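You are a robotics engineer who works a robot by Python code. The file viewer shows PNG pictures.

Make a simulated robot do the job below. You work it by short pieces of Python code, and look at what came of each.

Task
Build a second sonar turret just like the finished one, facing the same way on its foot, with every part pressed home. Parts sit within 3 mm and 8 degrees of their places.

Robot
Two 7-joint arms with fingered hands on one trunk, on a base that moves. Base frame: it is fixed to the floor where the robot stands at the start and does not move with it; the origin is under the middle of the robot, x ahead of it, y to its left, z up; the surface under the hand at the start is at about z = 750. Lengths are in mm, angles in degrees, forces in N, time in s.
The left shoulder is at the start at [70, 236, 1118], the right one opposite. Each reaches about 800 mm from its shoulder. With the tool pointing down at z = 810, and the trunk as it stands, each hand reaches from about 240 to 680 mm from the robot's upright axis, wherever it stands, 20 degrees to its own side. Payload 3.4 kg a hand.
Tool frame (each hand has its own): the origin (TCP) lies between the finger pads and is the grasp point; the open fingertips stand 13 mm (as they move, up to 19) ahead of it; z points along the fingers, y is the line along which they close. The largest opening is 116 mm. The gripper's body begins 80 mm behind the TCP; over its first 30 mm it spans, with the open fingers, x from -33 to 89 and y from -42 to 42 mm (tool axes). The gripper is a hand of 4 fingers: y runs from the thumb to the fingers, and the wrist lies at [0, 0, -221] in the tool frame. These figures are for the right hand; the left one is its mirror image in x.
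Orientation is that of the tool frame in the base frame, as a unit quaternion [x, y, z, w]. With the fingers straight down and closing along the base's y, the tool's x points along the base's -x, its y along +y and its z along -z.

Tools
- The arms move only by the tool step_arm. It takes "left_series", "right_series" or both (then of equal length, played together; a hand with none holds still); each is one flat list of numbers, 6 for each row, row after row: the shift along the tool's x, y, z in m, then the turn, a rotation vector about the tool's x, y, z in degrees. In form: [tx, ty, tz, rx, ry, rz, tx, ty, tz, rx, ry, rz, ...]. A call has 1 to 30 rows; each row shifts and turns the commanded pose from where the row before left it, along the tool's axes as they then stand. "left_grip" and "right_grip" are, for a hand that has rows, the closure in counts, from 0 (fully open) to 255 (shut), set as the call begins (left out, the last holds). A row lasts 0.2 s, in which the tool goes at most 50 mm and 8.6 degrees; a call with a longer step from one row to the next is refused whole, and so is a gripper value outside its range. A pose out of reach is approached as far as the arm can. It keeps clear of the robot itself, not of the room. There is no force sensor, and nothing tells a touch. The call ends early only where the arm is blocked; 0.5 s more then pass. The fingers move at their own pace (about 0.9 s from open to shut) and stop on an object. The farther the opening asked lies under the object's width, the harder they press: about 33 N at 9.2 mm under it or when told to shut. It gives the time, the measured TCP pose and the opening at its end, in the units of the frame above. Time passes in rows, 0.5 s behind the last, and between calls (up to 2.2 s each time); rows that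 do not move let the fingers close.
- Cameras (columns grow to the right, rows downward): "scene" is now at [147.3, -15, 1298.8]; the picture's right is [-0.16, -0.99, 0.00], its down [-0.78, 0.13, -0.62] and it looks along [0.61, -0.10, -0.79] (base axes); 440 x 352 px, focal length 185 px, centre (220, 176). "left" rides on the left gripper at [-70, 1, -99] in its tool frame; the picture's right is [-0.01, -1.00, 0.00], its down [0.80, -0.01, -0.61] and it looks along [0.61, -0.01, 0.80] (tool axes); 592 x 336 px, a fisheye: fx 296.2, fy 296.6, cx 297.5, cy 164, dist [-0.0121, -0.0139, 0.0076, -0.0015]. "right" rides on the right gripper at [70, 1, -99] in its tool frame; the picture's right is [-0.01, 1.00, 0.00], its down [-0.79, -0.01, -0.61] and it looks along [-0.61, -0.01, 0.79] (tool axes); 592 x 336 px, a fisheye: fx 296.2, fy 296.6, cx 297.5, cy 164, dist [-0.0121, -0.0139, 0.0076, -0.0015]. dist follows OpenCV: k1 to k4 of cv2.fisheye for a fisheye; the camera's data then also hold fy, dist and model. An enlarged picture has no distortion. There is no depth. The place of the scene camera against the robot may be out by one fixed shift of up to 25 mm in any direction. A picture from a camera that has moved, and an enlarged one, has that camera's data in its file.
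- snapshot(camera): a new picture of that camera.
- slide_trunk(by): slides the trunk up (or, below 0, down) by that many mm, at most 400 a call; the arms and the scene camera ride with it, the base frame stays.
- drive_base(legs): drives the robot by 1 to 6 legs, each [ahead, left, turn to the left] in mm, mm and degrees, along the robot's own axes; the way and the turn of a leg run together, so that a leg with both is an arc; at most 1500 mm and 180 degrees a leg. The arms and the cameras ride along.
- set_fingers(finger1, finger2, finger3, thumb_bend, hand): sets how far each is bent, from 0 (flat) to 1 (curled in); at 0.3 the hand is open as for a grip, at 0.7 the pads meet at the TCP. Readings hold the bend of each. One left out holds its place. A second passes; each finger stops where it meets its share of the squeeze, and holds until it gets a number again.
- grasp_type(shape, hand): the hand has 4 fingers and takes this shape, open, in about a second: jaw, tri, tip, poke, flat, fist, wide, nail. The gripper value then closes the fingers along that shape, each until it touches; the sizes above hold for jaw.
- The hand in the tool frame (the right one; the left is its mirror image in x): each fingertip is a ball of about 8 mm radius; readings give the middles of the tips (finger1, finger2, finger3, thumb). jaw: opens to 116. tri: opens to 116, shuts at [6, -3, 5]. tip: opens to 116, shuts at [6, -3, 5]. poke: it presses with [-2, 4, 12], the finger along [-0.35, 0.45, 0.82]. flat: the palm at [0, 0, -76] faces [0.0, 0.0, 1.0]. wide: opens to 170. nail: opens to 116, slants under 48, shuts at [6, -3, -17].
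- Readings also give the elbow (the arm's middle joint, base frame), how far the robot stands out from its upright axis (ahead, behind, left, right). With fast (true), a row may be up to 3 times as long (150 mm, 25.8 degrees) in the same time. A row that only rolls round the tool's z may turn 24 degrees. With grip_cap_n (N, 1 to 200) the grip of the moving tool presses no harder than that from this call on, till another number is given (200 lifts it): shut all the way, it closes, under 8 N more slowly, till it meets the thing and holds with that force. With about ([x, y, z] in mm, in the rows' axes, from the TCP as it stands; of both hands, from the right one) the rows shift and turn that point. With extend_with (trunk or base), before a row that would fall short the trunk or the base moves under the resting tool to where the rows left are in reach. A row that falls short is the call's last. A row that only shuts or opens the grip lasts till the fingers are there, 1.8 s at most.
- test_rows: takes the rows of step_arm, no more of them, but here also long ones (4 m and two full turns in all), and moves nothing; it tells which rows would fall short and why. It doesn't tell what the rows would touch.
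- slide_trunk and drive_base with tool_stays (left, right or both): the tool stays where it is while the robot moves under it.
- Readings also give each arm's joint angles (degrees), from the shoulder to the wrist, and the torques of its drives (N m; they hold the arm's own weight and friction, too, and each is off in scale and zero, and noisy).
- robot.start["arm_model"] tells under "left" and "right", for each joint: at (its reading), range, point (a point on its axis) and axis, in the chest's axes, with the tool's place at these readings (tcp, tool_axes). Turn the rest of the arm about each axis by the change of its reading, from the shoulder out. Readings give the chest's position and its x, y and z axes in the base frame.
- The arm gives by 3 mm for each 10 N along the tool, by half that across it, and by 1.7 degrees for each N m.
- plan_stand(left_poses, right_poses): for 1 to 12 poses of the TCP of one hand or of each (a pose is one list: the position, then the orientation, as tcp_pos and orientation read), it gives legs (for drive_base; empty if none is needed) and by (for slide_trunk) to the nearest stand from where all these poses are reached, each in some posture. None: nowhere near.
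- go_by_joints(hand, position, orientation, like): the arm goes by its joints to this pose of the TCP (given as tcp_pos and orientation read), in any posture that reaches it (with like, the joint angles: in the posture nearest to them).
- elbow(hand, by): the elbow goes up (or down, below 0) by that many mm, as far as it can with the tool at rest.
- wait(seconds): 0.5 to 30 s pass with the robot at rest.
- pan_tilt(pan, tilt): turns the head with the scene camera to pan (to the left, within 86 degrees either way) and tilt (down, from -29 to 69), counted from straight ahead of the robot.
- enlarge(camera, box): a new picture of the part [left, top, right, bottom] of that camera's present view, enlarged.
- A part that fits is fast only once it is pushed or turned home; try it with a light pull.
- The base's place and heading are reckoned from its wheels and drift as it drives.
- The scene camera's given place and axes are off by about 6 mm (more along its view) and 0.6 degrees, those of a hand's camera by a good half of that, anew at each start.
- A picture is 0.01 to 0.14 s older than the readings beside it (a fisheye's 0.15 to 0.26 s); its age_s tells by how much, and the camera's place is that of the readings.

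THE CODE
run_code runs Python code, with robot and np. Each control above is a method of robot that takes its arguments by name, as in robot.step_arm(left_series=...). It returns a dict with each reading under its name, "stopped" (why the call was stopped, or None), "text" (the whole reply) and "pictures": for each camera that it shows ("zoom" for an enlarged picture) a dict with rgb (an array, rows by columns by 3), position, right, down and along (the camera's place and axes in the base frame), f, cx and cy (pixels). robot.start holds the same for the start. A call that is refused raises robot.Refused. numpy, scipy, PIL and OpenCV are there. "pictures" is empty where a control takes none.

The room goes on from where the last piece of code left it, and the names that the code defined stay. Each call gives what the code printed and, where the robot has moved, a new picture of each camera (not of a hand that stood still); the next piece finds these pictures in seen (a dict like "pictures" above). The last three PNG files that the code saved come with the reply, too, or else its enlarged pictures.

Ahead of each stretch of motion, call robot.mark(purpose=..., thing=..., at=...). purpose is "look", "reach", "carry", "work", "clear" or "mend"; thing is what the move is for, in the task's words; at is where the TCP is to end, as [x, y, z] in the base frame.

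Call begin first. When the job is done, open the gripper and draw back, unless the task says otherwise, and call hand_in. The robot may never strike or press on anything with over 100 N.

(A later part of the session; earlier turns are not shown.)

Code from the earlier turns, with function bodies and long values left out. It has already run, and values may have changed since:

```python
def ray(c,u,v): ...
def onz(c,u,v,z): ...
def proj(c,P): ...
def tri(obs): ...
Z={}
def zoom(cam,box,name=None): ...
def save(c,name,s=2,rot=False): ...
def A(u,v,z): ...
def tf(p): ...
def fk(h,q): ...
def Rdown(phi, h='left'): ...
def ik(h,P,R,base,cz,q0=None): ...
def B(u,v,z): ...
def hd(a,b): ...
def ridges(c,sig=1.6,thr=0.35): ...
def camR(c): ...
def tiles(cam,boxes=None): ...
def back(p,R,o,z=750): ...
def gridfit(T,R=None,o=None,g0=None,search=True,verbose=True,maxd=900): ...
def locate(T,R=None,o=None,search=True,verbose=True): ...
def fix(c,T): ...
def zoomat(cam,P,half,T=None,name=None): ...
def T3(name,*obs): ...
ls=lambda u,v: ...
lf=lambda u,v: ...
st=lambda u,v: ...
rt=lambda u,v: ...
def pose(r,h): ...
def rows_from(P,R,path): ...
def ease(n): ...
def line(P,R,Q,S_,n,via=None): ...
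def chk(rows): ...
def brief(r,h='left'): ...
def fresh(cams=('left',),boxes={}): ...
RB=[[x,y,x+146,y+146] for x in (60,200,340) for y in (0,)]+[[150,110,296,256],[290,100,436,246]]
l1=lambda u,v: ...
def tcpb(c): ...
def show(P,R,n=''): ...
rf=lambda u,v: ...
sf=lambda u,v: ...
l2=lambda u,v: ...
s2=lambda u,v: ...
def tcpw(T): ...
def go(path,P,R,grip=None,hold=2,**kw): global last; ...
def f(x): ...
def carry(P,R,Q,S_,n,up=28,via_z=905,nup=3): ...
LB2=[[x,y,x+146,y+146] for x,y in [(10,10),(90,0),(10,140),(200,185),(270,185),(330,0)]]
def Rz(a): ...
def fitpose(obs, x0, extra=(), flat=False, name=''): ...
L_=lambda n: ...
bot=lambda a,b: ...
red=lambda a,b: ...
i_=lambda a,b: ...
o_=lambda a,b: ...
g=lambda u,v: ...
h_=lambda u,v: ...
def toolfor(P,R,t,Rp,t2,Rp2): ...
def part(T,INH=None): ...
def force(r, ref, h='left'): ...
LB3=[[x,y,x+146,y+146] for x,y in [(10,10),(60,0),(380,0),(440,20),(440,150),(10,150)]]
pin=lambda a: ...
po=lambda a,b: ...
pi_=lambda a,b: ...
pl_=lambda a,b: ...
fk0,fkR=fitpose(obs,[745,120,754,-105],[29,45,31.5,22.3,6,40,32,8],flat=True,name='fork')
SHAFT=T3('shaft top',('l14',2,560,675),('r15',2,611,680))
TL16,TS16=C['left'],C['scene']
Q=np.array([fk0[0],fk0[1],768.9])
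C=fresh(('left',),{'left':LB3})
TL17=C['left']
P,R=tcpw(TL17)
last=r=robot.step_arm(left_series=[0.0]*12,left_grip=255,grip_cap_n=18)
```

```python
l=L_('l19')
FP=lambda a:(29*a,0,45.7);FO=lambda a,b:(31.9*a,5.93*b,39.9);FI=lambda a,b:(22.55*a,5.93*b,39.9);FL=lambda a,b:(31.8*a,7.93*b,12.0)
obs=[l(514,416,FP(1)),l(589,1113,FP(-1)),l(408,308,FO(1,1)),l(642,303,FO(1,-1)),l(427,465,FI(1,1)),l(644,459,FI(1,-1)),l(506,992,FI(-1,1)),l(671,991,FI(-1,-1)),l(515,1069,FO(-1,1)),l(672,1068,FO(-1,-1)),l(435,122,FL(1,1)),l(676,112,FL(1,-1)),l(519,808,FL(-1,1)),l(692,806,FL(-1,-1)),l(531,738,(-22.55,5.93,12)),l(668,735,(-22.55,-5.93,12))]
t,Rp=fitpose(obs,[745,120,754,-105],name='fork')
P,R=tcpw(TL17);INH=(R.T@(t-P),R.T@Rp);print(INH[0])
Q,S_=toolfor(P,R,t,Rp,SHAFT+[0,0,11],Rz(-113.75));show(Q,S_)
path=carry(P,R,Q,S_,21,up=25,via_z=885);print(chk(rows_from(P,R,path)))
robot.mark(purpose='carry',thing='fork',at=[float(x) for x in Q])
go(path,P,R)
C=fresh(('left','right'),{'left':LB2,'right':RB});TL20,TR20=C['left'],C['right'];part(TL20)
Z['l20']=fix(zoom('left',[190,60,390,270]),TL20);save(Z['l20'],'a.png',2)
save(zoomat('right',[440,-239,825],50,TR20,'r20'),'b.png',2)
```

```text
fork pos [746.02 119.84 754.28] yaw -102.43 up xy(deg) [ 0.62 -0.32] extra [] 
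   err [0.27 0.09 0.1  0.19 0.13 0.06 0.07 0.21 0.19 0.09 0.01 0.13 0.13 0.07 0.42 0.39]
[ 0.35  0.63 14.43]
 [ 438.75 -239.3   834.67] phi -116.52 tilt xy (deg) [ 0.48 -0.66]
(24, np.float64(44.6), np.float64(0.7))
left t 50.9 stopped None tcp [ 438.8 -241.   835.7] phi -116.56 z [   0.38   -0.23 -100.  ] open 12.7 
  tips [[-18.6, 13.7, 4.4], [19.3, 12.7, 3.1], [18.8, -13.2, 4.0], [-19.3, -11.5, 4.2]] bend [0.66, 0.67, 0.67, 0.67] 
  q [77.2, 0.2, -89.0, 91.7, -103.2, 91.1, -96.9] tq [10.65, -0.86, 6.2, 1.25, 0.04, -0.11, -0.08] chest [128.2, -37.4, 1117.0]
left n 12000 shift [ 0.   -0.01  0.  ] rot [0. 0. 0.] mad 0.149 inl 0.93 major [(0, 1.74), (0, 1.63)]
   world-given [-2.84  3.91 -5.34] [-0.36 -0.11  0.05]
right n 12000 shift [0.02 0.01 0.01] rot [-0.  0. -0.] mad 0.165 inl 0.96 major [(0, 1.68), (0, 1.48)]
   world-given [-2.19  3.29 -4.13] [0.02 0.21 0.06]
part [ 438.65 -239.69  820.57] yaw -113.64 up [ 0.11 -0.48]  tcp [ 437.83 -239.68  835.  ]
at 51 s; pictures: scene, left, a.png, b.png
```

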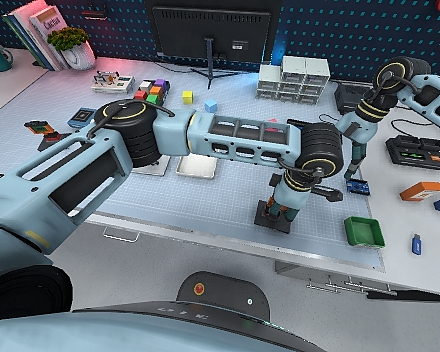

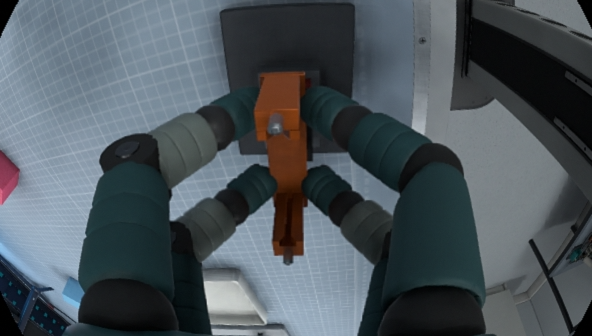

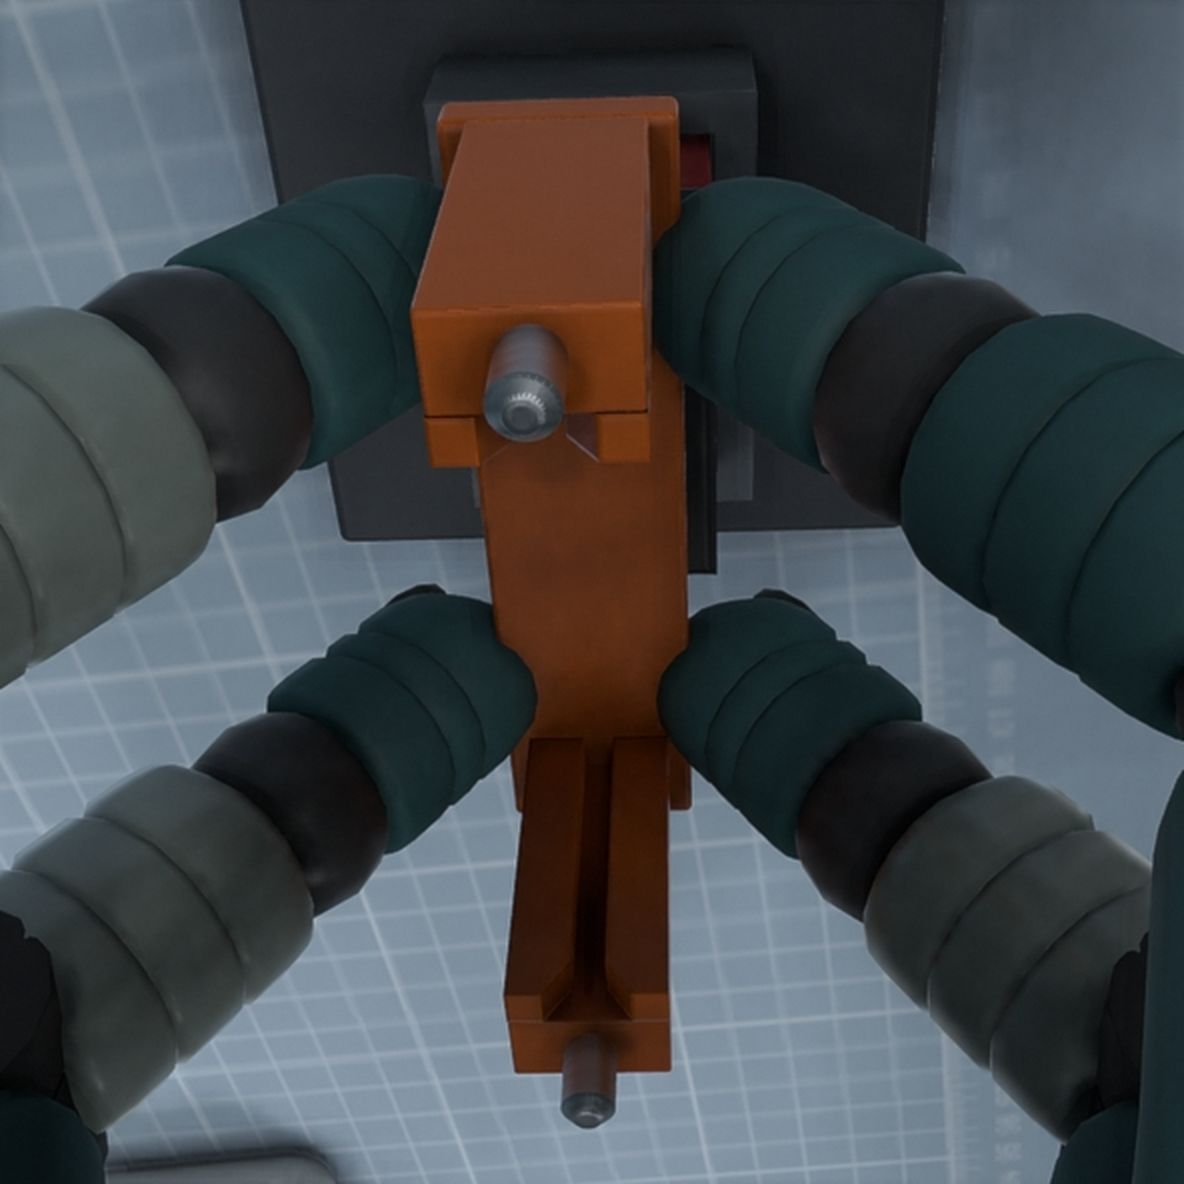

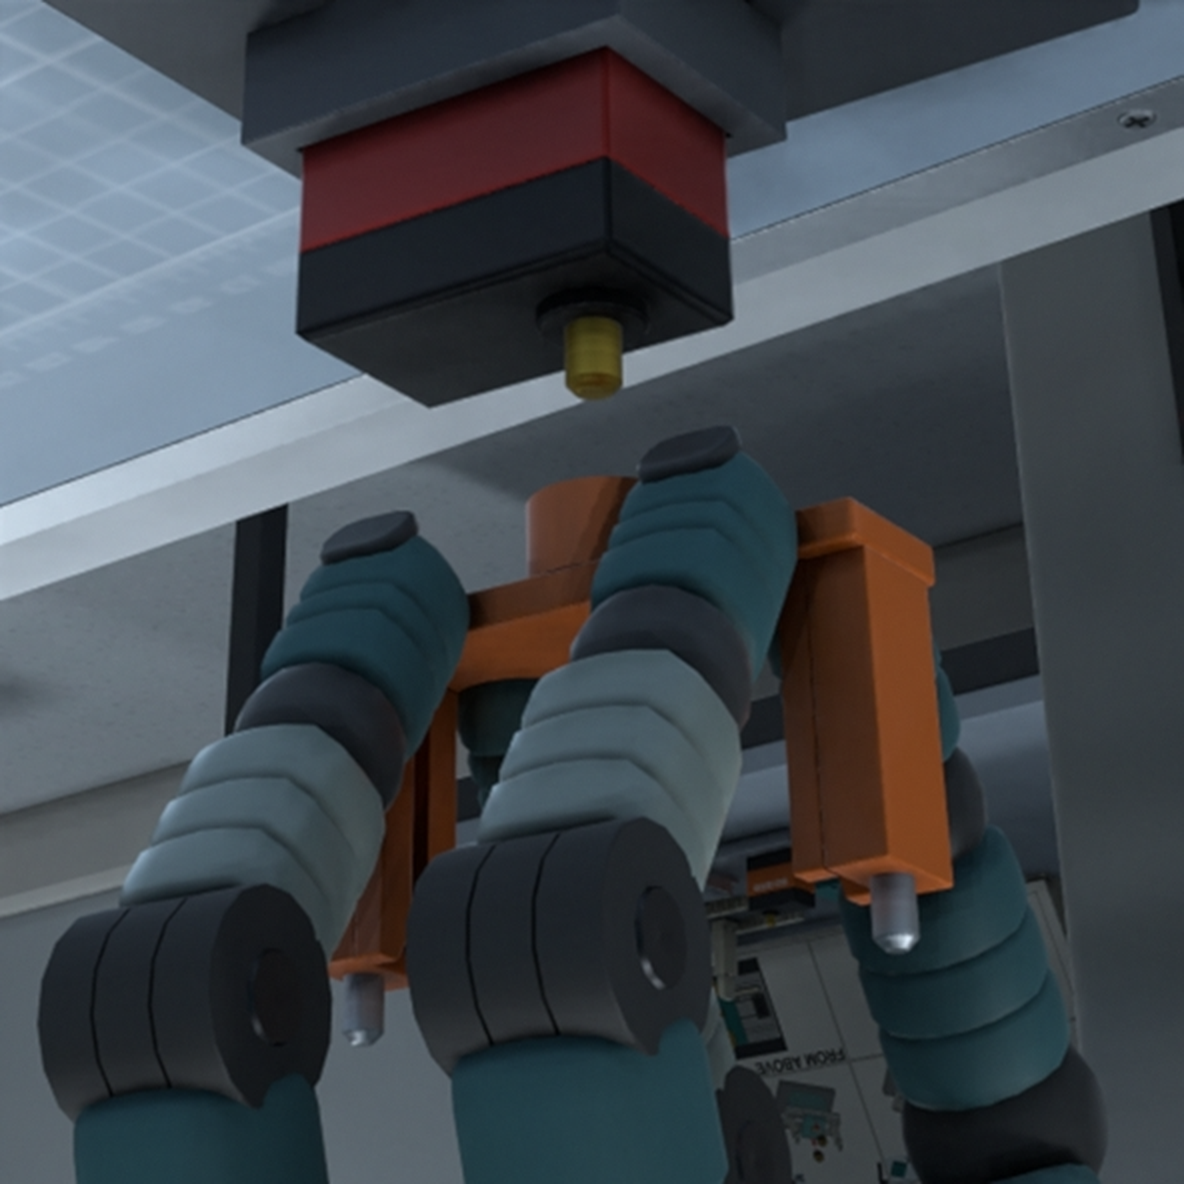

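```python
l,r_=L_('l20'),L_('r20')
obs=[l(519,418,FP(1)),l(586,1117,FP(-1)),l(412,308,FO(1,1)),l(645,303,FO(1,-1)),l(430,466,FI(1,1)),l(647,461,FI(1,-1)),l(504,995,FI(-1,1)),l(669,994,FI(-1,-1)),l(513,1073,FO(-1,1)),l(670,1072,FO(-1,-1)),l(438,122,FL(1,1)),l(678,113,FL(1,-1)),l(517,811,FL(-1,1)),l(690,809,FL(-1,-1)),l(529,739,(-22.55,5.93,12)),l(666,736,(-22.55,-5.93,12)),
r_(897,948,FP(1)),r_(360,1042,FP(-1)),r_(887,856,FO(1,1)),r_(951,886,FO(1,-1)),r_(794,882,FI(1,1)),r_(857,535,FL(1,1)),r_(934,582,FL(1,-1))]
t,Rp=fitpose(obs,[439,-239,820,-113],name='fork')
print('shaft proj',proj(Z['r20'],SHAFT)*2,'hub',proj(Z['r20'],[t,t+[0,0,4]])*2)
P,R=tcpw(TL20);INH=(R.T@(t-P),R.T@Rp);print(INH[0])
Q,S_=toolfor(P,R,t,Rp,SHAFT+[0,0,2.0],Rz(-113.75));show(Q,S_)
go(line(P,R,Q,S_,3),P,R)
C=fresh(('left',),{'left':LB2});TL21=C['left'];part(TL21);print(SHAFT)
save(zoomat('right',[440,-239,815],35,TR20,'r21'),'b.png',2)
```

```text
fork pos [ 438.59 -239.82  821.04] yaw -114.00 up xy(deg) [ 0.08 -0.41] extra [] 
   err [0.18 0.12 0.2  0.18 0.09 0.11 0.11 0.16 0.15 0.12 0.07 0.11 0.11 0.06 0.33 0.25 0.04 0.23 0.08 0.21 0.63 0.47 0.14]
shaft proj [[593.77 393.17]] hub [[606.3  506.51]
 [607.09 545.9 ]]
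[ 0.2   0.64 13.97]
 [ 438.81 -239.19  825.2 ] phi -116.16 tilt xy (deg) [ 0.45 -0.59]
left t 52.0 stopped None tcp [ 437.2 -241.7  826.1] phi -115.99 z [  0.3   -1.23 -99.99] open 12.7 
  tips [[-18.6, 13.7, 4.4], [19.3, 12.7, 3.1], [18.8, -13.2, 4.0], [-19.3, -11.5, 4.2]] bend [0.66, 0.67, 0.67, 0.67] 
  q [76.3, 0.6, -89.9, 91.8, -104.2, 89.7, -96.6] tq [10.86, -0.47, 5.77, 1.42, 0.05, -0.13, -0.1] chest [128.2, -37.4, 1117.0]
left n 12000 shift [-0.    0.03 -0.01] rot [-0. -0. -0.] mad 0.152 inl 0.93 major [(0, 1.78), (0, 1.55)]
   world-given [-2.53  4.42 -3.75] [-0.32 -0.25  0.05]
part [ 439.77 -239.07  811.74] yaw -113.51 up [0.15 0.03]  tcp [ 439.02 -238.82  825.71]
[ 439.59 -239.43  809.24]
at 52 s; pictures: scene, left, b.png
```

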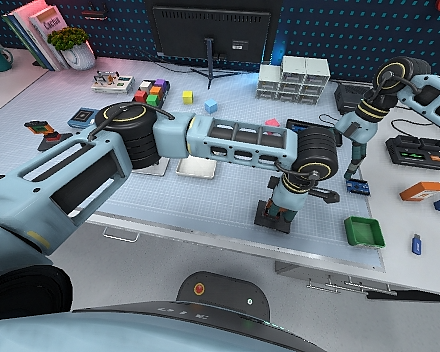

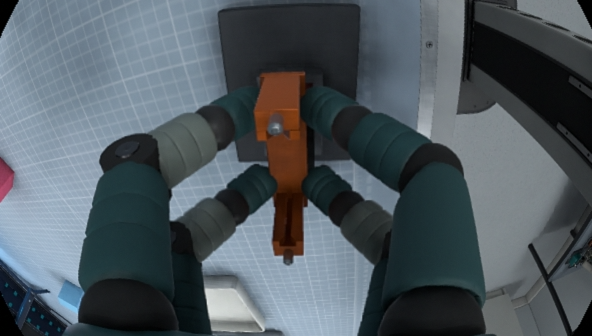

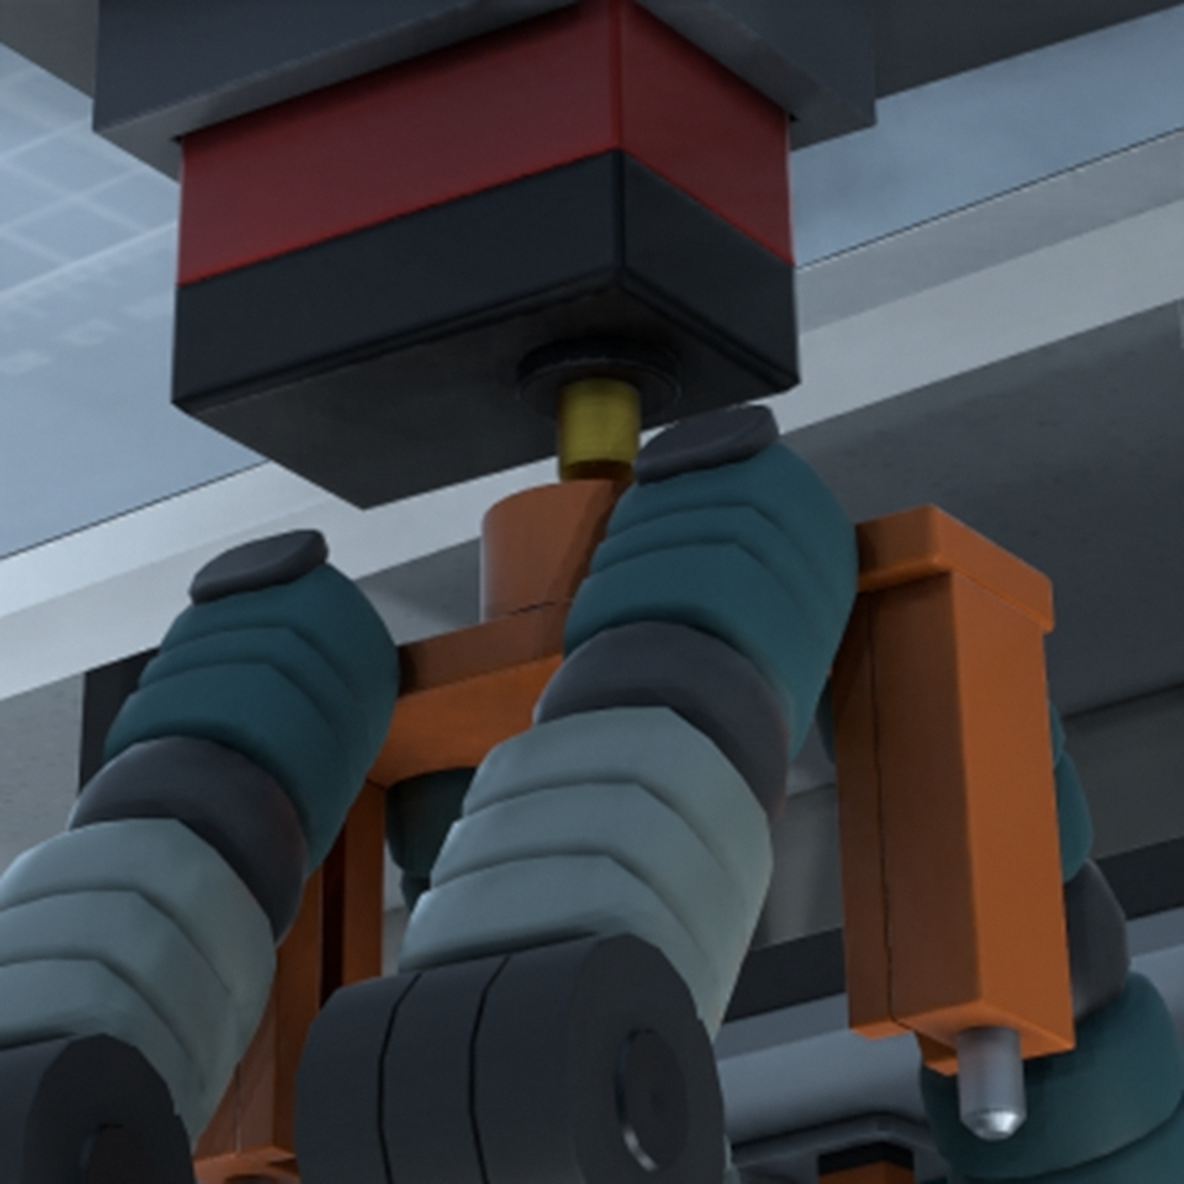

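```python
ref=last
P,R,t,Rp=part(TL21)
robot.mark(purpose='work',thing='fork',at=[439,-239,815])
d=np.array([-0.15,-0.3,0]);go([(P+d+[0,0,-z],R) for z in (1.5,3.5,6,8.5)],P,R);force(last,ref)
C=fresh(('left',),{'left':LB2});TL22=C['left'];part(TL22)
save(zoomat('right',[440,-239,815],35,TR20,'r22'),'b.png',2)
Z['l22']=fix(zoom('left',[190,60,390,270]),TL22);save(Z['l22'],'a.png',1.5)
```

```text
part [ 439.77 -239.07  811.74] yaw -113.51 up [0.15 0.03]  tcp [ 439.02 -238.82  825.71]
left t 53.3 stopped None tcp [ 437.6 -240.8  818.1] phi -115.99 z [  0.19  -1.06 -99.99] open 12.5 
  tips [[-18.6, 13.7, 4.4], [19.3, 12.7, 3.1], [18.8, -13.2, 4.0], [-19.3, -11.5, 4.2]] bend [0.66, 0.67, 0.67, 0.67] 
  q [75.7, 0.5, -90.6, 91.2, -104.8, 89.0, -96.9] tq [10.42, -0.67, 5.31, 1.27, -0.15, 0.04, 0.0] chest [128.0, -37.5, 1117.0]
force on tool ~ [0.11 0.37 1.55]
left n 12000 shift [-0.    0.    0.01] rot [0. 0. 0.] mad 0.151 inl 0.93 major [(0, 1.76), (0, 1.63)]
   world-given [-2.23  5.82 -4.97] [-0.35 -0.12  0.09]
part [ 439.77 -239.28  803.44] yaw -113.52 up [ 0.2  -0.02]  tcp [ 439.04 -239.05  817.41]
at 53 s; pictures: scene, left, b.png, a.png
```

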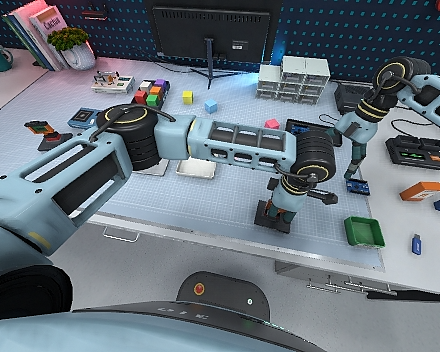

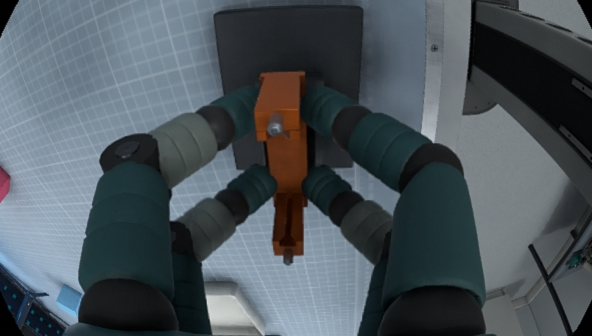

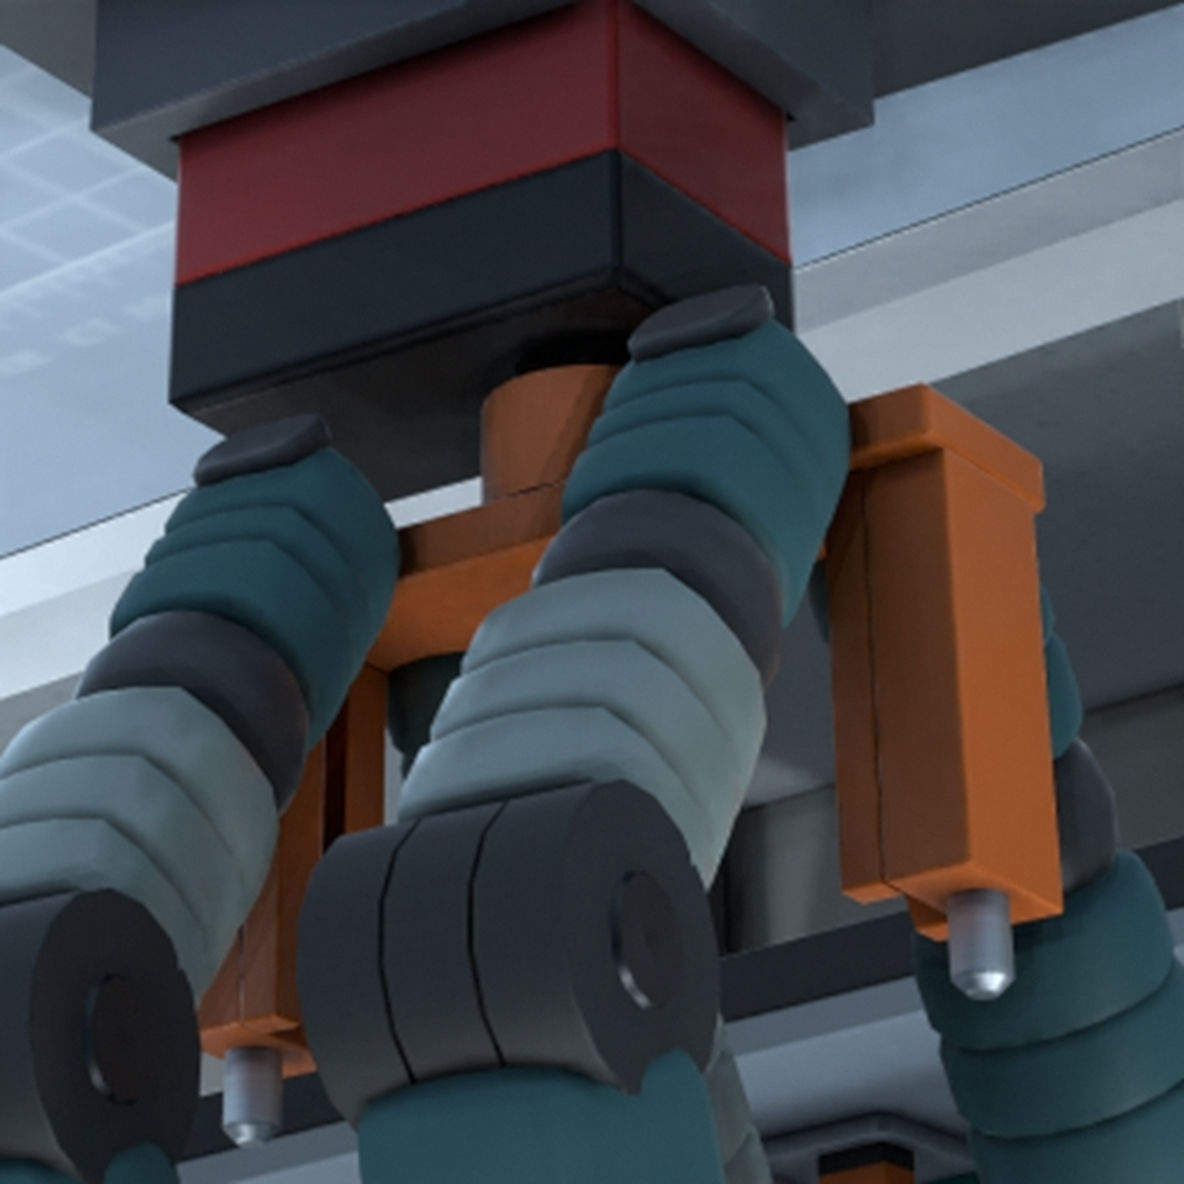

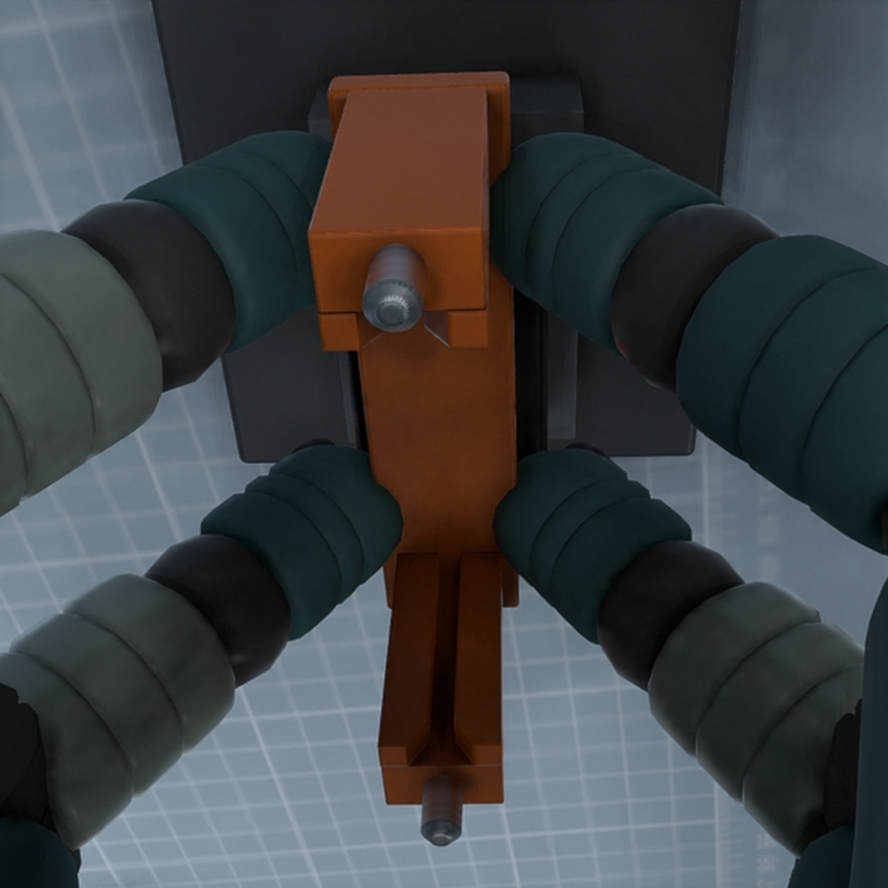

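```python
P,R,t,Rp=part(TL22)
go([(P+[0,0,-z],R) for z in (2,4.5,7,9)],P,R);force(last,ref)
C=fresh(('left','right'),{'left':LB2,'right':RB});TL23,TR23=C['left'],C['right'];part(TL23)
save(zoomat('right',[440,-239,815],35,TR23,'r23'),'b.png',2)
Z['l23']=fix(zoom('left',[190,60,390,270]),TL23);save(Z['l23'],'a.png',2)
```

```text
part [ 439.77 -239.28  803.44] yaw -113.52 up [ 0.2  -0.02]  tcp [ 439.04 -239.05  817.41]
left t 54.6 stopped None tcp [ 438.1 -240.2  816.1] phi -115.99 z [  0.23  -1.51 -99.99] open 13.1 
  tips [[-18.6, 13.7, 4.4], [19.3, 12.7, 3.1], [18.8, -13.2, 4.0], [-19.3, -11.5, 4.2]] bend [0.66, 0.67, 0.67, 0.67] 
  q [75.4, 0.5, -90.9, 90.9, -105.2, 88.4, -97.0] tq [4.9, 0.54, -0.36, 0.61, 0.44, -0.04, -0.04] chest [126.5, -36.1, 1118.2]
force on tool ~ [ 1.69 -0.72 18.35]
left n 12000 shift [-0.01 -0.05 -0.  ] rot [ 0. -0.  0.] mad 0.151 inl 0.93 major [(0, 1.76), (0, 1.59)]
   world-given [-2.29  5.33 -5.08] [-0.35 -0.17  0.01]
right n 12000 shift [ 0.02  0.02 -0.  ] rot [-0.  0.  0.] mad 0.164 inl 0.95 major [(0, 1.7), (0, 1.51)]
   world-given [-3.11  2.88 -3.36] [ 0.02  0.1  -0.05]
part [ 439.61 -239.47  800.4 ] yaw -113.50 up [0.03 0.2 ]  tcp [ 438.84 -239.18  814.37]
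at 55 s; pictures: scene, left, b.png, a.png
```

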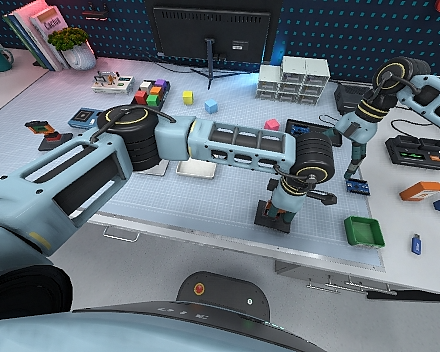

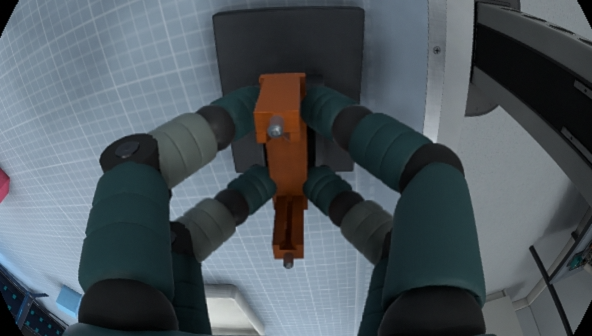

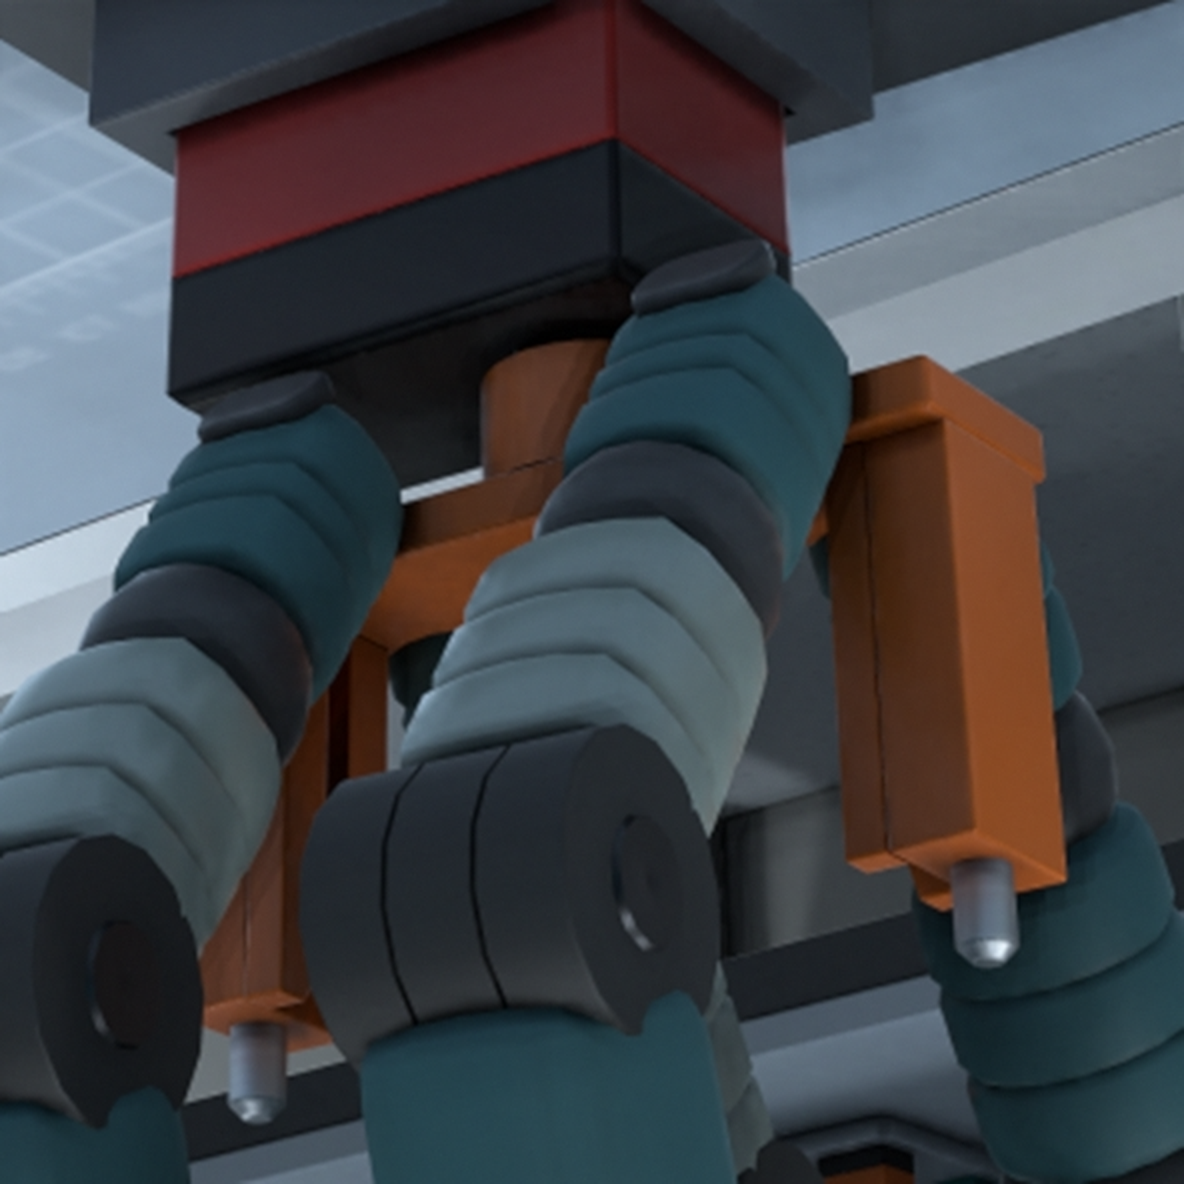

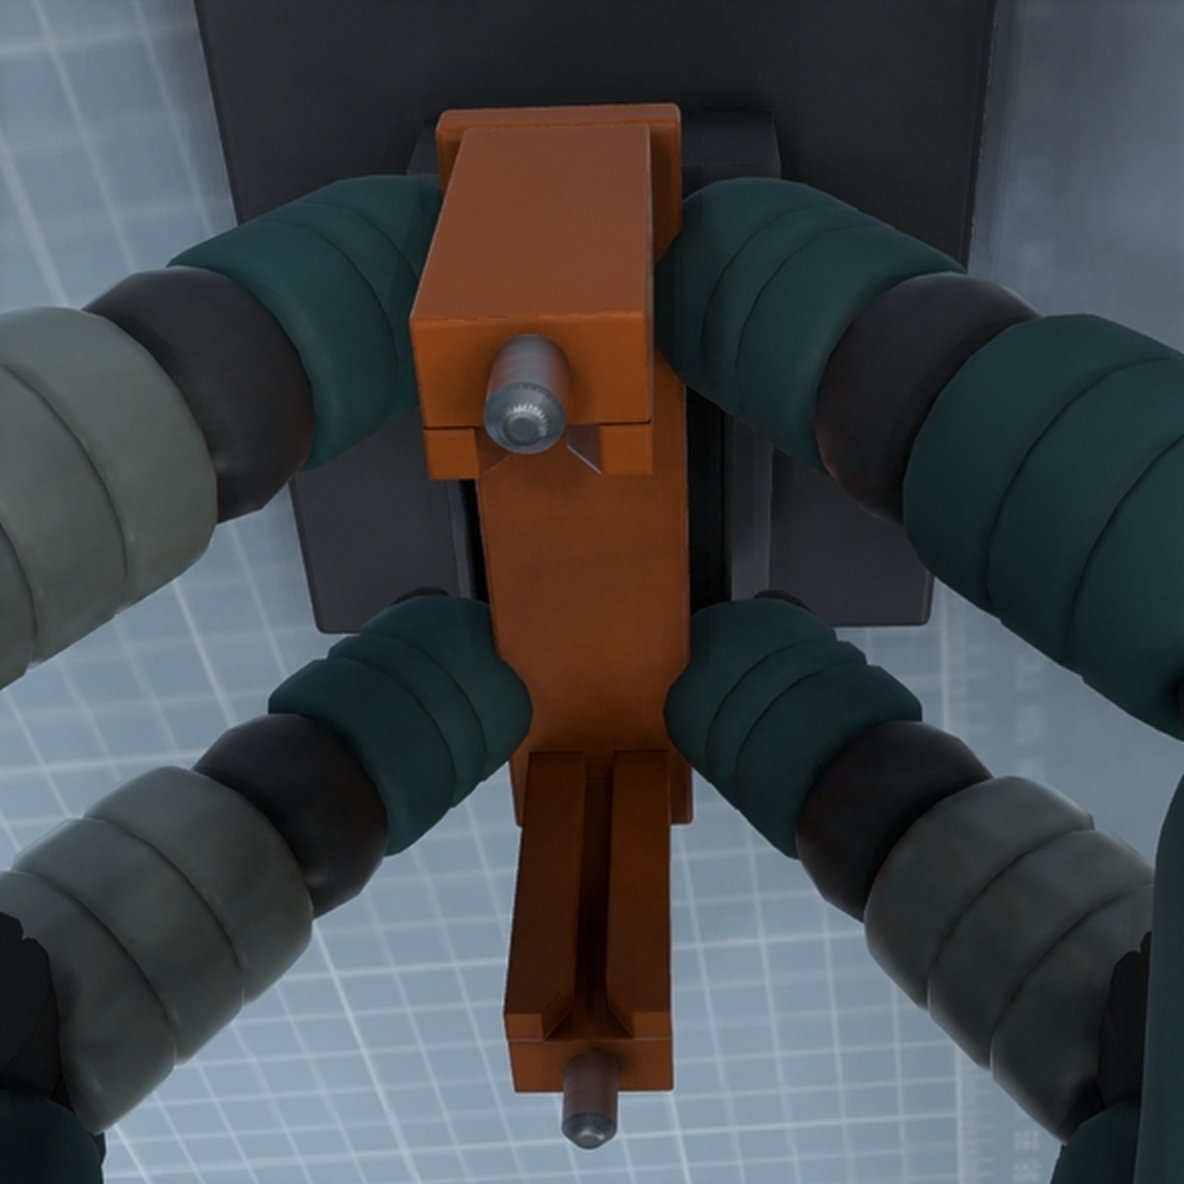

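```python
l,r_=L_('l23'),L_('r23')
obs=[l(519,430,FP(1)),l(587,1137,FP(-1)),l(411,319,FO(1,1)),l(647,314,FO(1,-1)),l(429,479,FI(1,1)),l(650,473,FI(1,-1)),l(504,1013,FI(-1,1)),l(672,1012,FI(-1,-1)),l(513,1093,FO(-1,1)),l(673,1090,FO(-1,-1)),l(437,130,FL(1,1)),l(680,120,FL(1,-1)),l(516,826,FL(-1,1)),l(692,823,FL(-1,-1)),
r_(988,960,FP(1)),r_(255,1116,FP(-1)),r_(975,833,FO(1,1)),r_(1066,880,FO(1,-1)),r_(848,865,FI(1,1)),r_(934,415,FL(1,1)),r_(1044,478,FL(1,-1))]
t,Rp=fitpose(obs,[439,-239,801,-113],name='fork')
# finished turret: origin under the shaft on the servo's bottom; a = toward the shaft end (+y), seen from its back (+l)
g=lambda u,v,m:('s2_fin',2.5,u,v,m);h_=lambda u,v,m:('l0_fin',1.5,u,v,m)
obs=[g(725,441,(-30,12,35.2)),g(778,342,(-30,-12,35.2)),g(475,461,(10,12,35.2)),g(847,555,(-34.9,16.9,13.7)),g(917,411,(-34.9,-16.9,13.7)),g(536,580,(14.9,16.9,13.7)),
h_(240,546,(-30,12,35.2)),h_(112,457,(-30,-12,35.2)),h_(374,529,(-34.9,16.9,13.7)),h_(219,403,(-34.9,-16.9,13.7)),h_(248,581,(14.9,16.9,13.7)),h_(131,591,(10,12,35.2)),
g(265,383,lambda e:(31.8,7.93,e[0])),g(677,357,lambda e:(-31.8,7.93,e[0])),g(708,289,lambda e:(-31.8,-7.93,e[0])),
g(98,177,lambda e:(29,0,e[1])),g(491,147,lambda e:(-29,0,e[1])),g(47,209,lambda e:(34,7,e[1])),g(509,179,lambda e:(-34,7,e[1])),g(541,115,lambda e:(-34,-7,e[1])),g(99,253,lambda e:(34,7,e[2])),g(552,218,lambda e:(-34,7,e[2]))]
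ft,fR=fitpose(obs,[825,510,764,90],[49,85,77],flat=True,name='finished')
```

```text
fork pos [ 439.53 -239.38  801.97] yaw -113.46 up xy(deg) [-0.13  0.01] extra [] 
   err [0.2  0.11 0.2  0.14 0.09 0.11 0.09 0.19 0.08 0.15 0.08 0.14 0.09 0.08 0.11 0.23 0.05 0.23 0.2  0.91 0.26]
finished pos [825.75 509.51 764.49] yaw 89.13 up xy(deg) [0. 0.] extra [50.64 87.08 78.43] 
   err [0.58 0.46 0.48 0.45 0.3  0.21 0.89 0.54 0.16 0.24 0.12 0.33 0.6  0.32 0.56 0.5  0.2  0.08 0.37 0.41 0.25 0.25]
at 55 s; pictures: none, as the robot has not moved
```

```python
P,R=tcpw(TL23)
go([(P+[0,0,z],R) for z in (4,8,10.5)],P,R);force(last,ref)
C=fresh(('left',),{'left':LB2});TL24=C['left'];part(TL24)
save(zoomat('right',[440,-239,815],35,TR23,'r24'),'b.png',2)
```

```text
left t 55.7 stopped None tcp [ 438.3 -239.9  817.1] phi -115.99 z [  0.13  -1.34 -99.99] open 13.1 
  tips [[-18.6, 13.7, 4.4], [19.3, 12.7, 3.1], [18.8, -13.2, 4.0], [-19.3, -11.5, 4.2]] bend [0.66, 0.67, 0.67, 0.66] 
  q [75.8, 0.5, -90.7, 91.5, -104.8, 88.8, -96.6] tq [11.35, -0.69, 6.69, 1.87, 0.12, 0.03, -0.03] chest [128.1, -36.0, 1117.3]
force on tool ~ [ 0.56 -0.8  -2.99]
left n 12000 shift [-0.01 -0.03  0.01] rot [0. 0. 0.] mad 0.152 inl 0.93 major [(0, 1.73), (0, 1.63)]
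   world-given [-1.97  5.96 -7.34] [-0.24 -0.21 -0.  ]
part [ 439.41 -239.58  802.5 ] yaw -113.58 up [0.04 0.14]  tcp [ 438.64 -239.3   816.46]
at 56 s; pictures: scene, left, b.png
```

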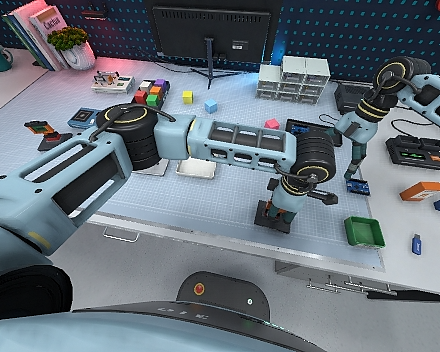

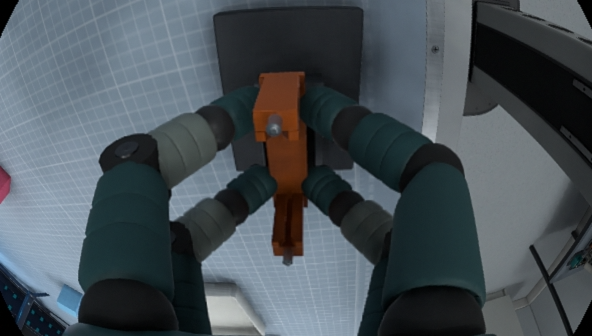

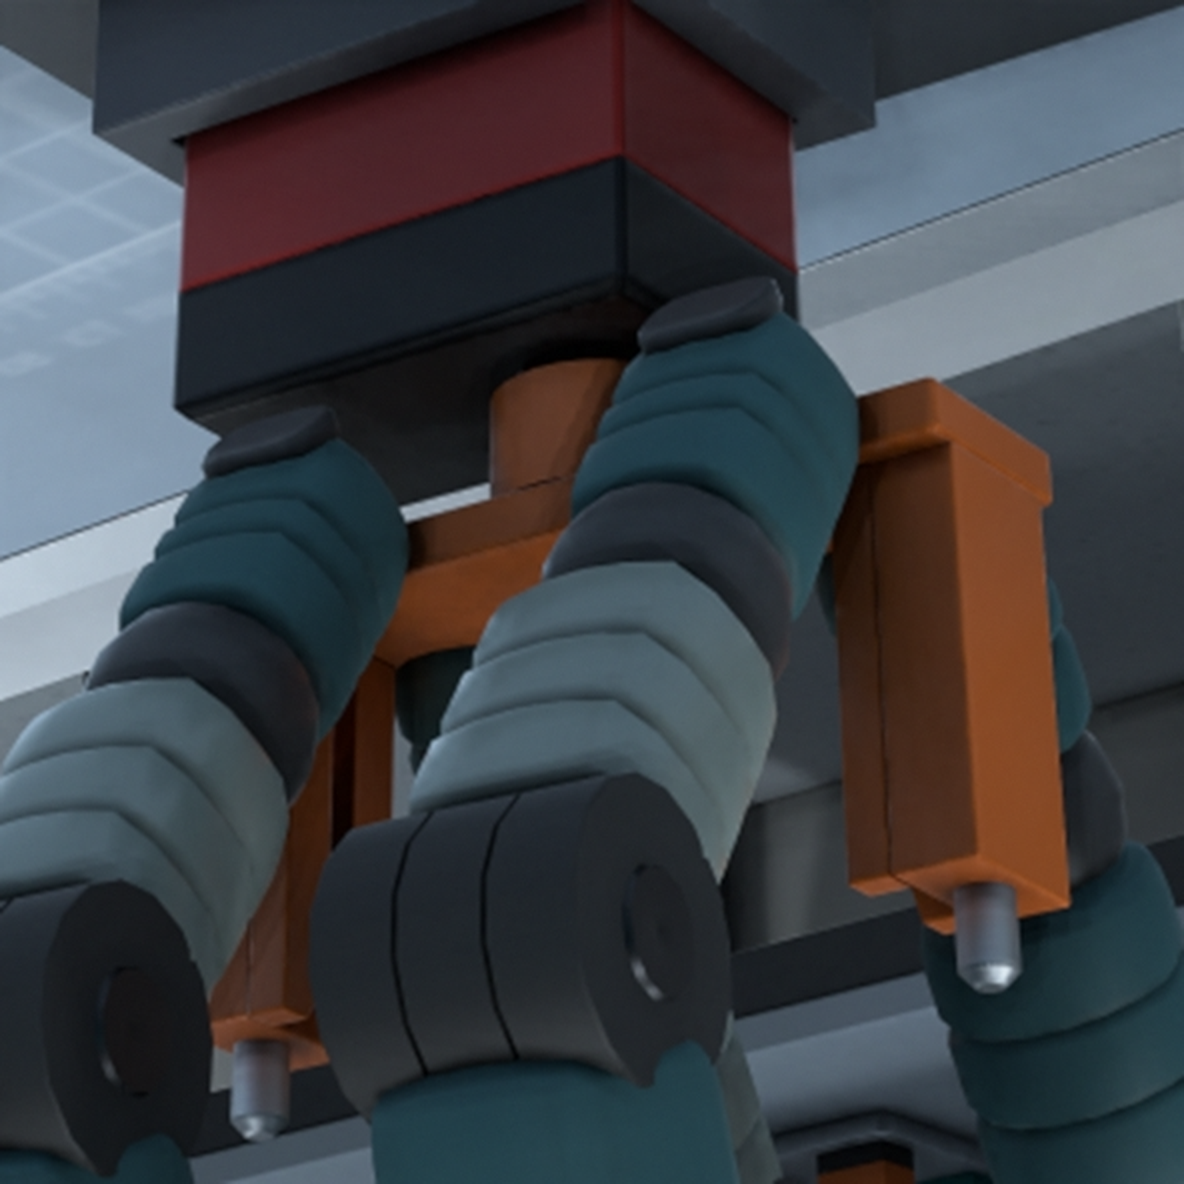

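```python
P,R=tcpw(TL24)
go([(P+[0,0,1.6],R)],P,R);force(last,ref)
C=fresh(('left',),{'left':LB2});TL25=C['left'];part(TL25)
save(zoomat('right',[440,-239,815],35,TR23,'r25'),'b.png',2)
```

```text
left t 56.4 stopped None tcp [ 439.3 -240.9  820.3] phi -115.99 z [  0.13  -1.34 -99.99] open 13.1 
  tips [[-18.6, 13.7, 4.4], [19.3, 12.7, 3.1], [18.8, -13.2, 4.0], [-19.3, -11.5, 4.2]] bend [0.66, 0.67, 0.67, 0.66] 
  q [76.0, 0.6, -90.5, 91.5, -104.7, 88.9, -96.7] tq [11.4, -1.26, 6.38, 1.79, 0.08, -0.01, 0.02] chest [128.1, -36.0, 1117.4]
force on tool ~ [ 0.87  0.07 -2.28]
left n 12000 shift [-0.   -0.01 -0.03] rot [ 0. -0. -0.] mad 0.153 inl 0.93 major [(0, 1.77), (0, 1.58)]
   world-given [-1.34  4.26 -5.3 ] [-0.34 -0.16 -0.06]
part [ 439.88 -239.66  804.89] yaw -113.56 up [0.06 0.19]  tcp [ 439.11 -239.38  818.85]
at 56 s; pictures: scene, b.png
```

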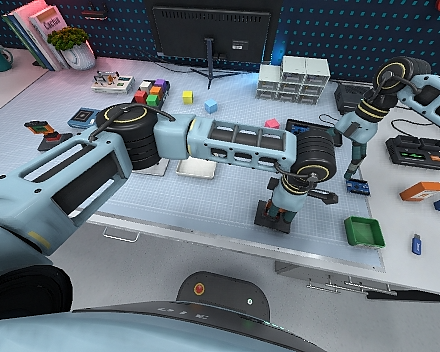

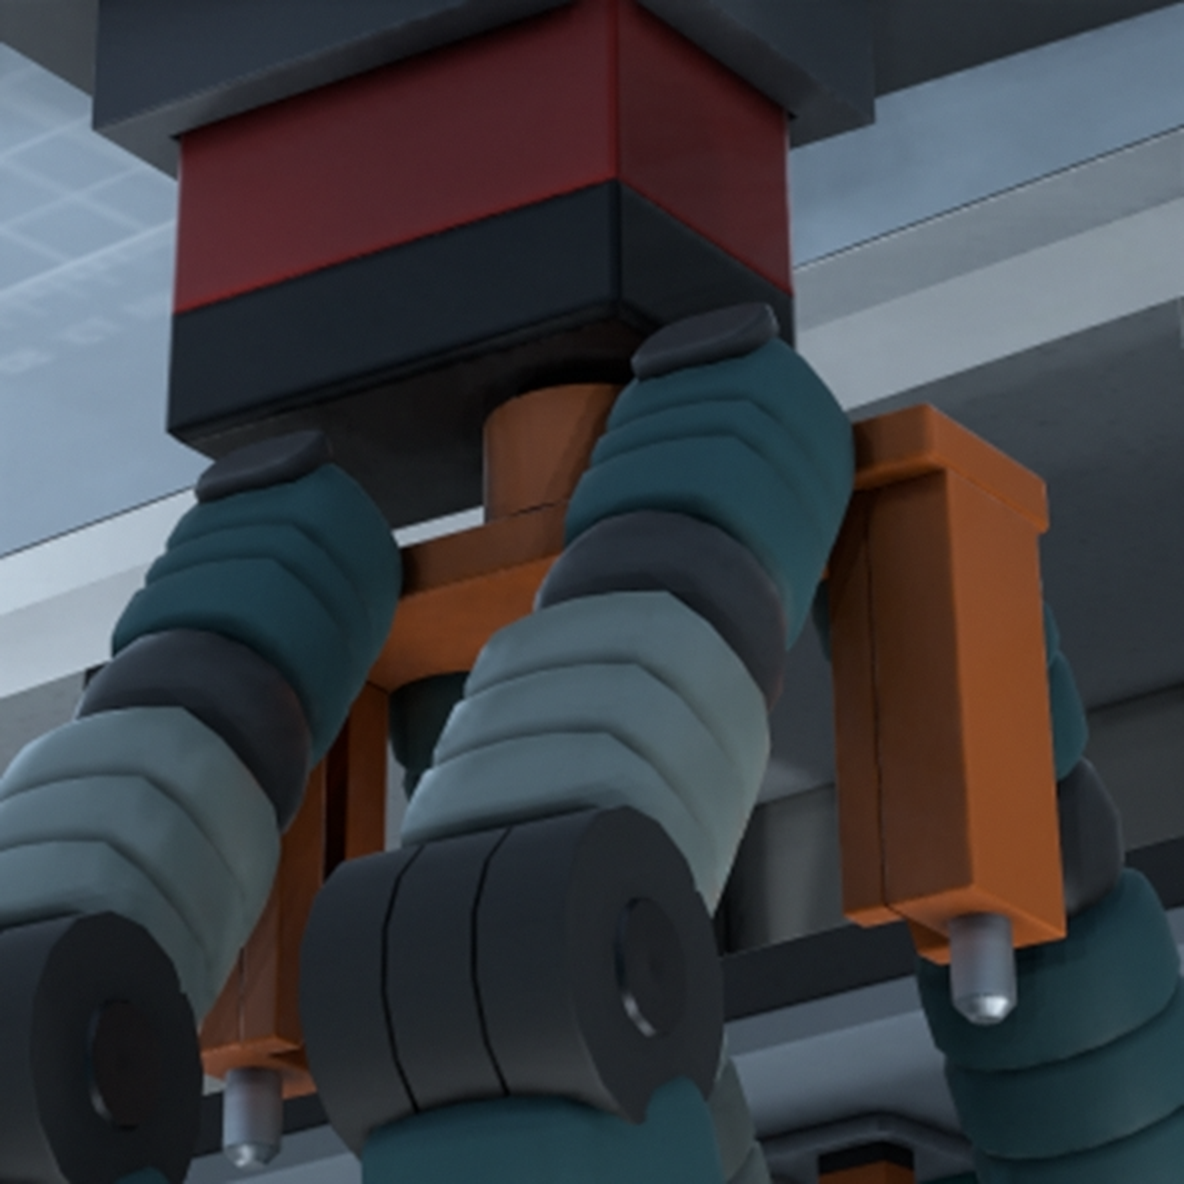

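```python
P,R=tcpw(TL25)
robot.mark(purpose='mend',thing='servo and fork',at=[439,-239,815])
go([(P+[0,0,-z],R) for z in (2.5,5.5,8.5,11,12.5)],P,R);force(last,ref)
C=fresh(('left',),{'left':LB2});TL26=C['left'];part(TL26)
save(zoomat('right',[440,-239,815],35,TR23,'r26'),'b.png',2)
```

```text
left t 57.9 stopped None tcp [ 438.5 -240.7  814.6] phi -116.15 z [  0.34  -1.67 -99.99] open 13.5 
  tips [[-18.6, 13.7, 4.4], [19.3, 12.7, 3.1], [18.8, -13.2, 4.0], [-18.3, -10.9, 2.9]] bend [0.66, 0.67, 0.67, 0.66] 
  q [75.5, 0.5, -91.0, 90.8, -105.1, 88.2, -97.2] tq [6.35, 0.99, 0.29, -0.66, -0.53, -0.17, -0.06] chest [125.4, -35.0, 1118.4]
force on tool ~ [-1.77  2.21 18.13]
left n 12000 shift [-0.01 -0.03  0.  ] rot [ 0. -0.  0.] mad 0.155 inl 0.93 major [(0, 1.77), (0, 1.56)]
   world-given [-0.57  6.23 -6.17] [-0.35 -0.2  -0.06]
part [ 439.67 -239.4   800.38] yaw -113.60 up [0.02 0.34]  tcp [ 438.89 -239.07  814.34]
at 58 s; pictures: scene, left, b.png
```

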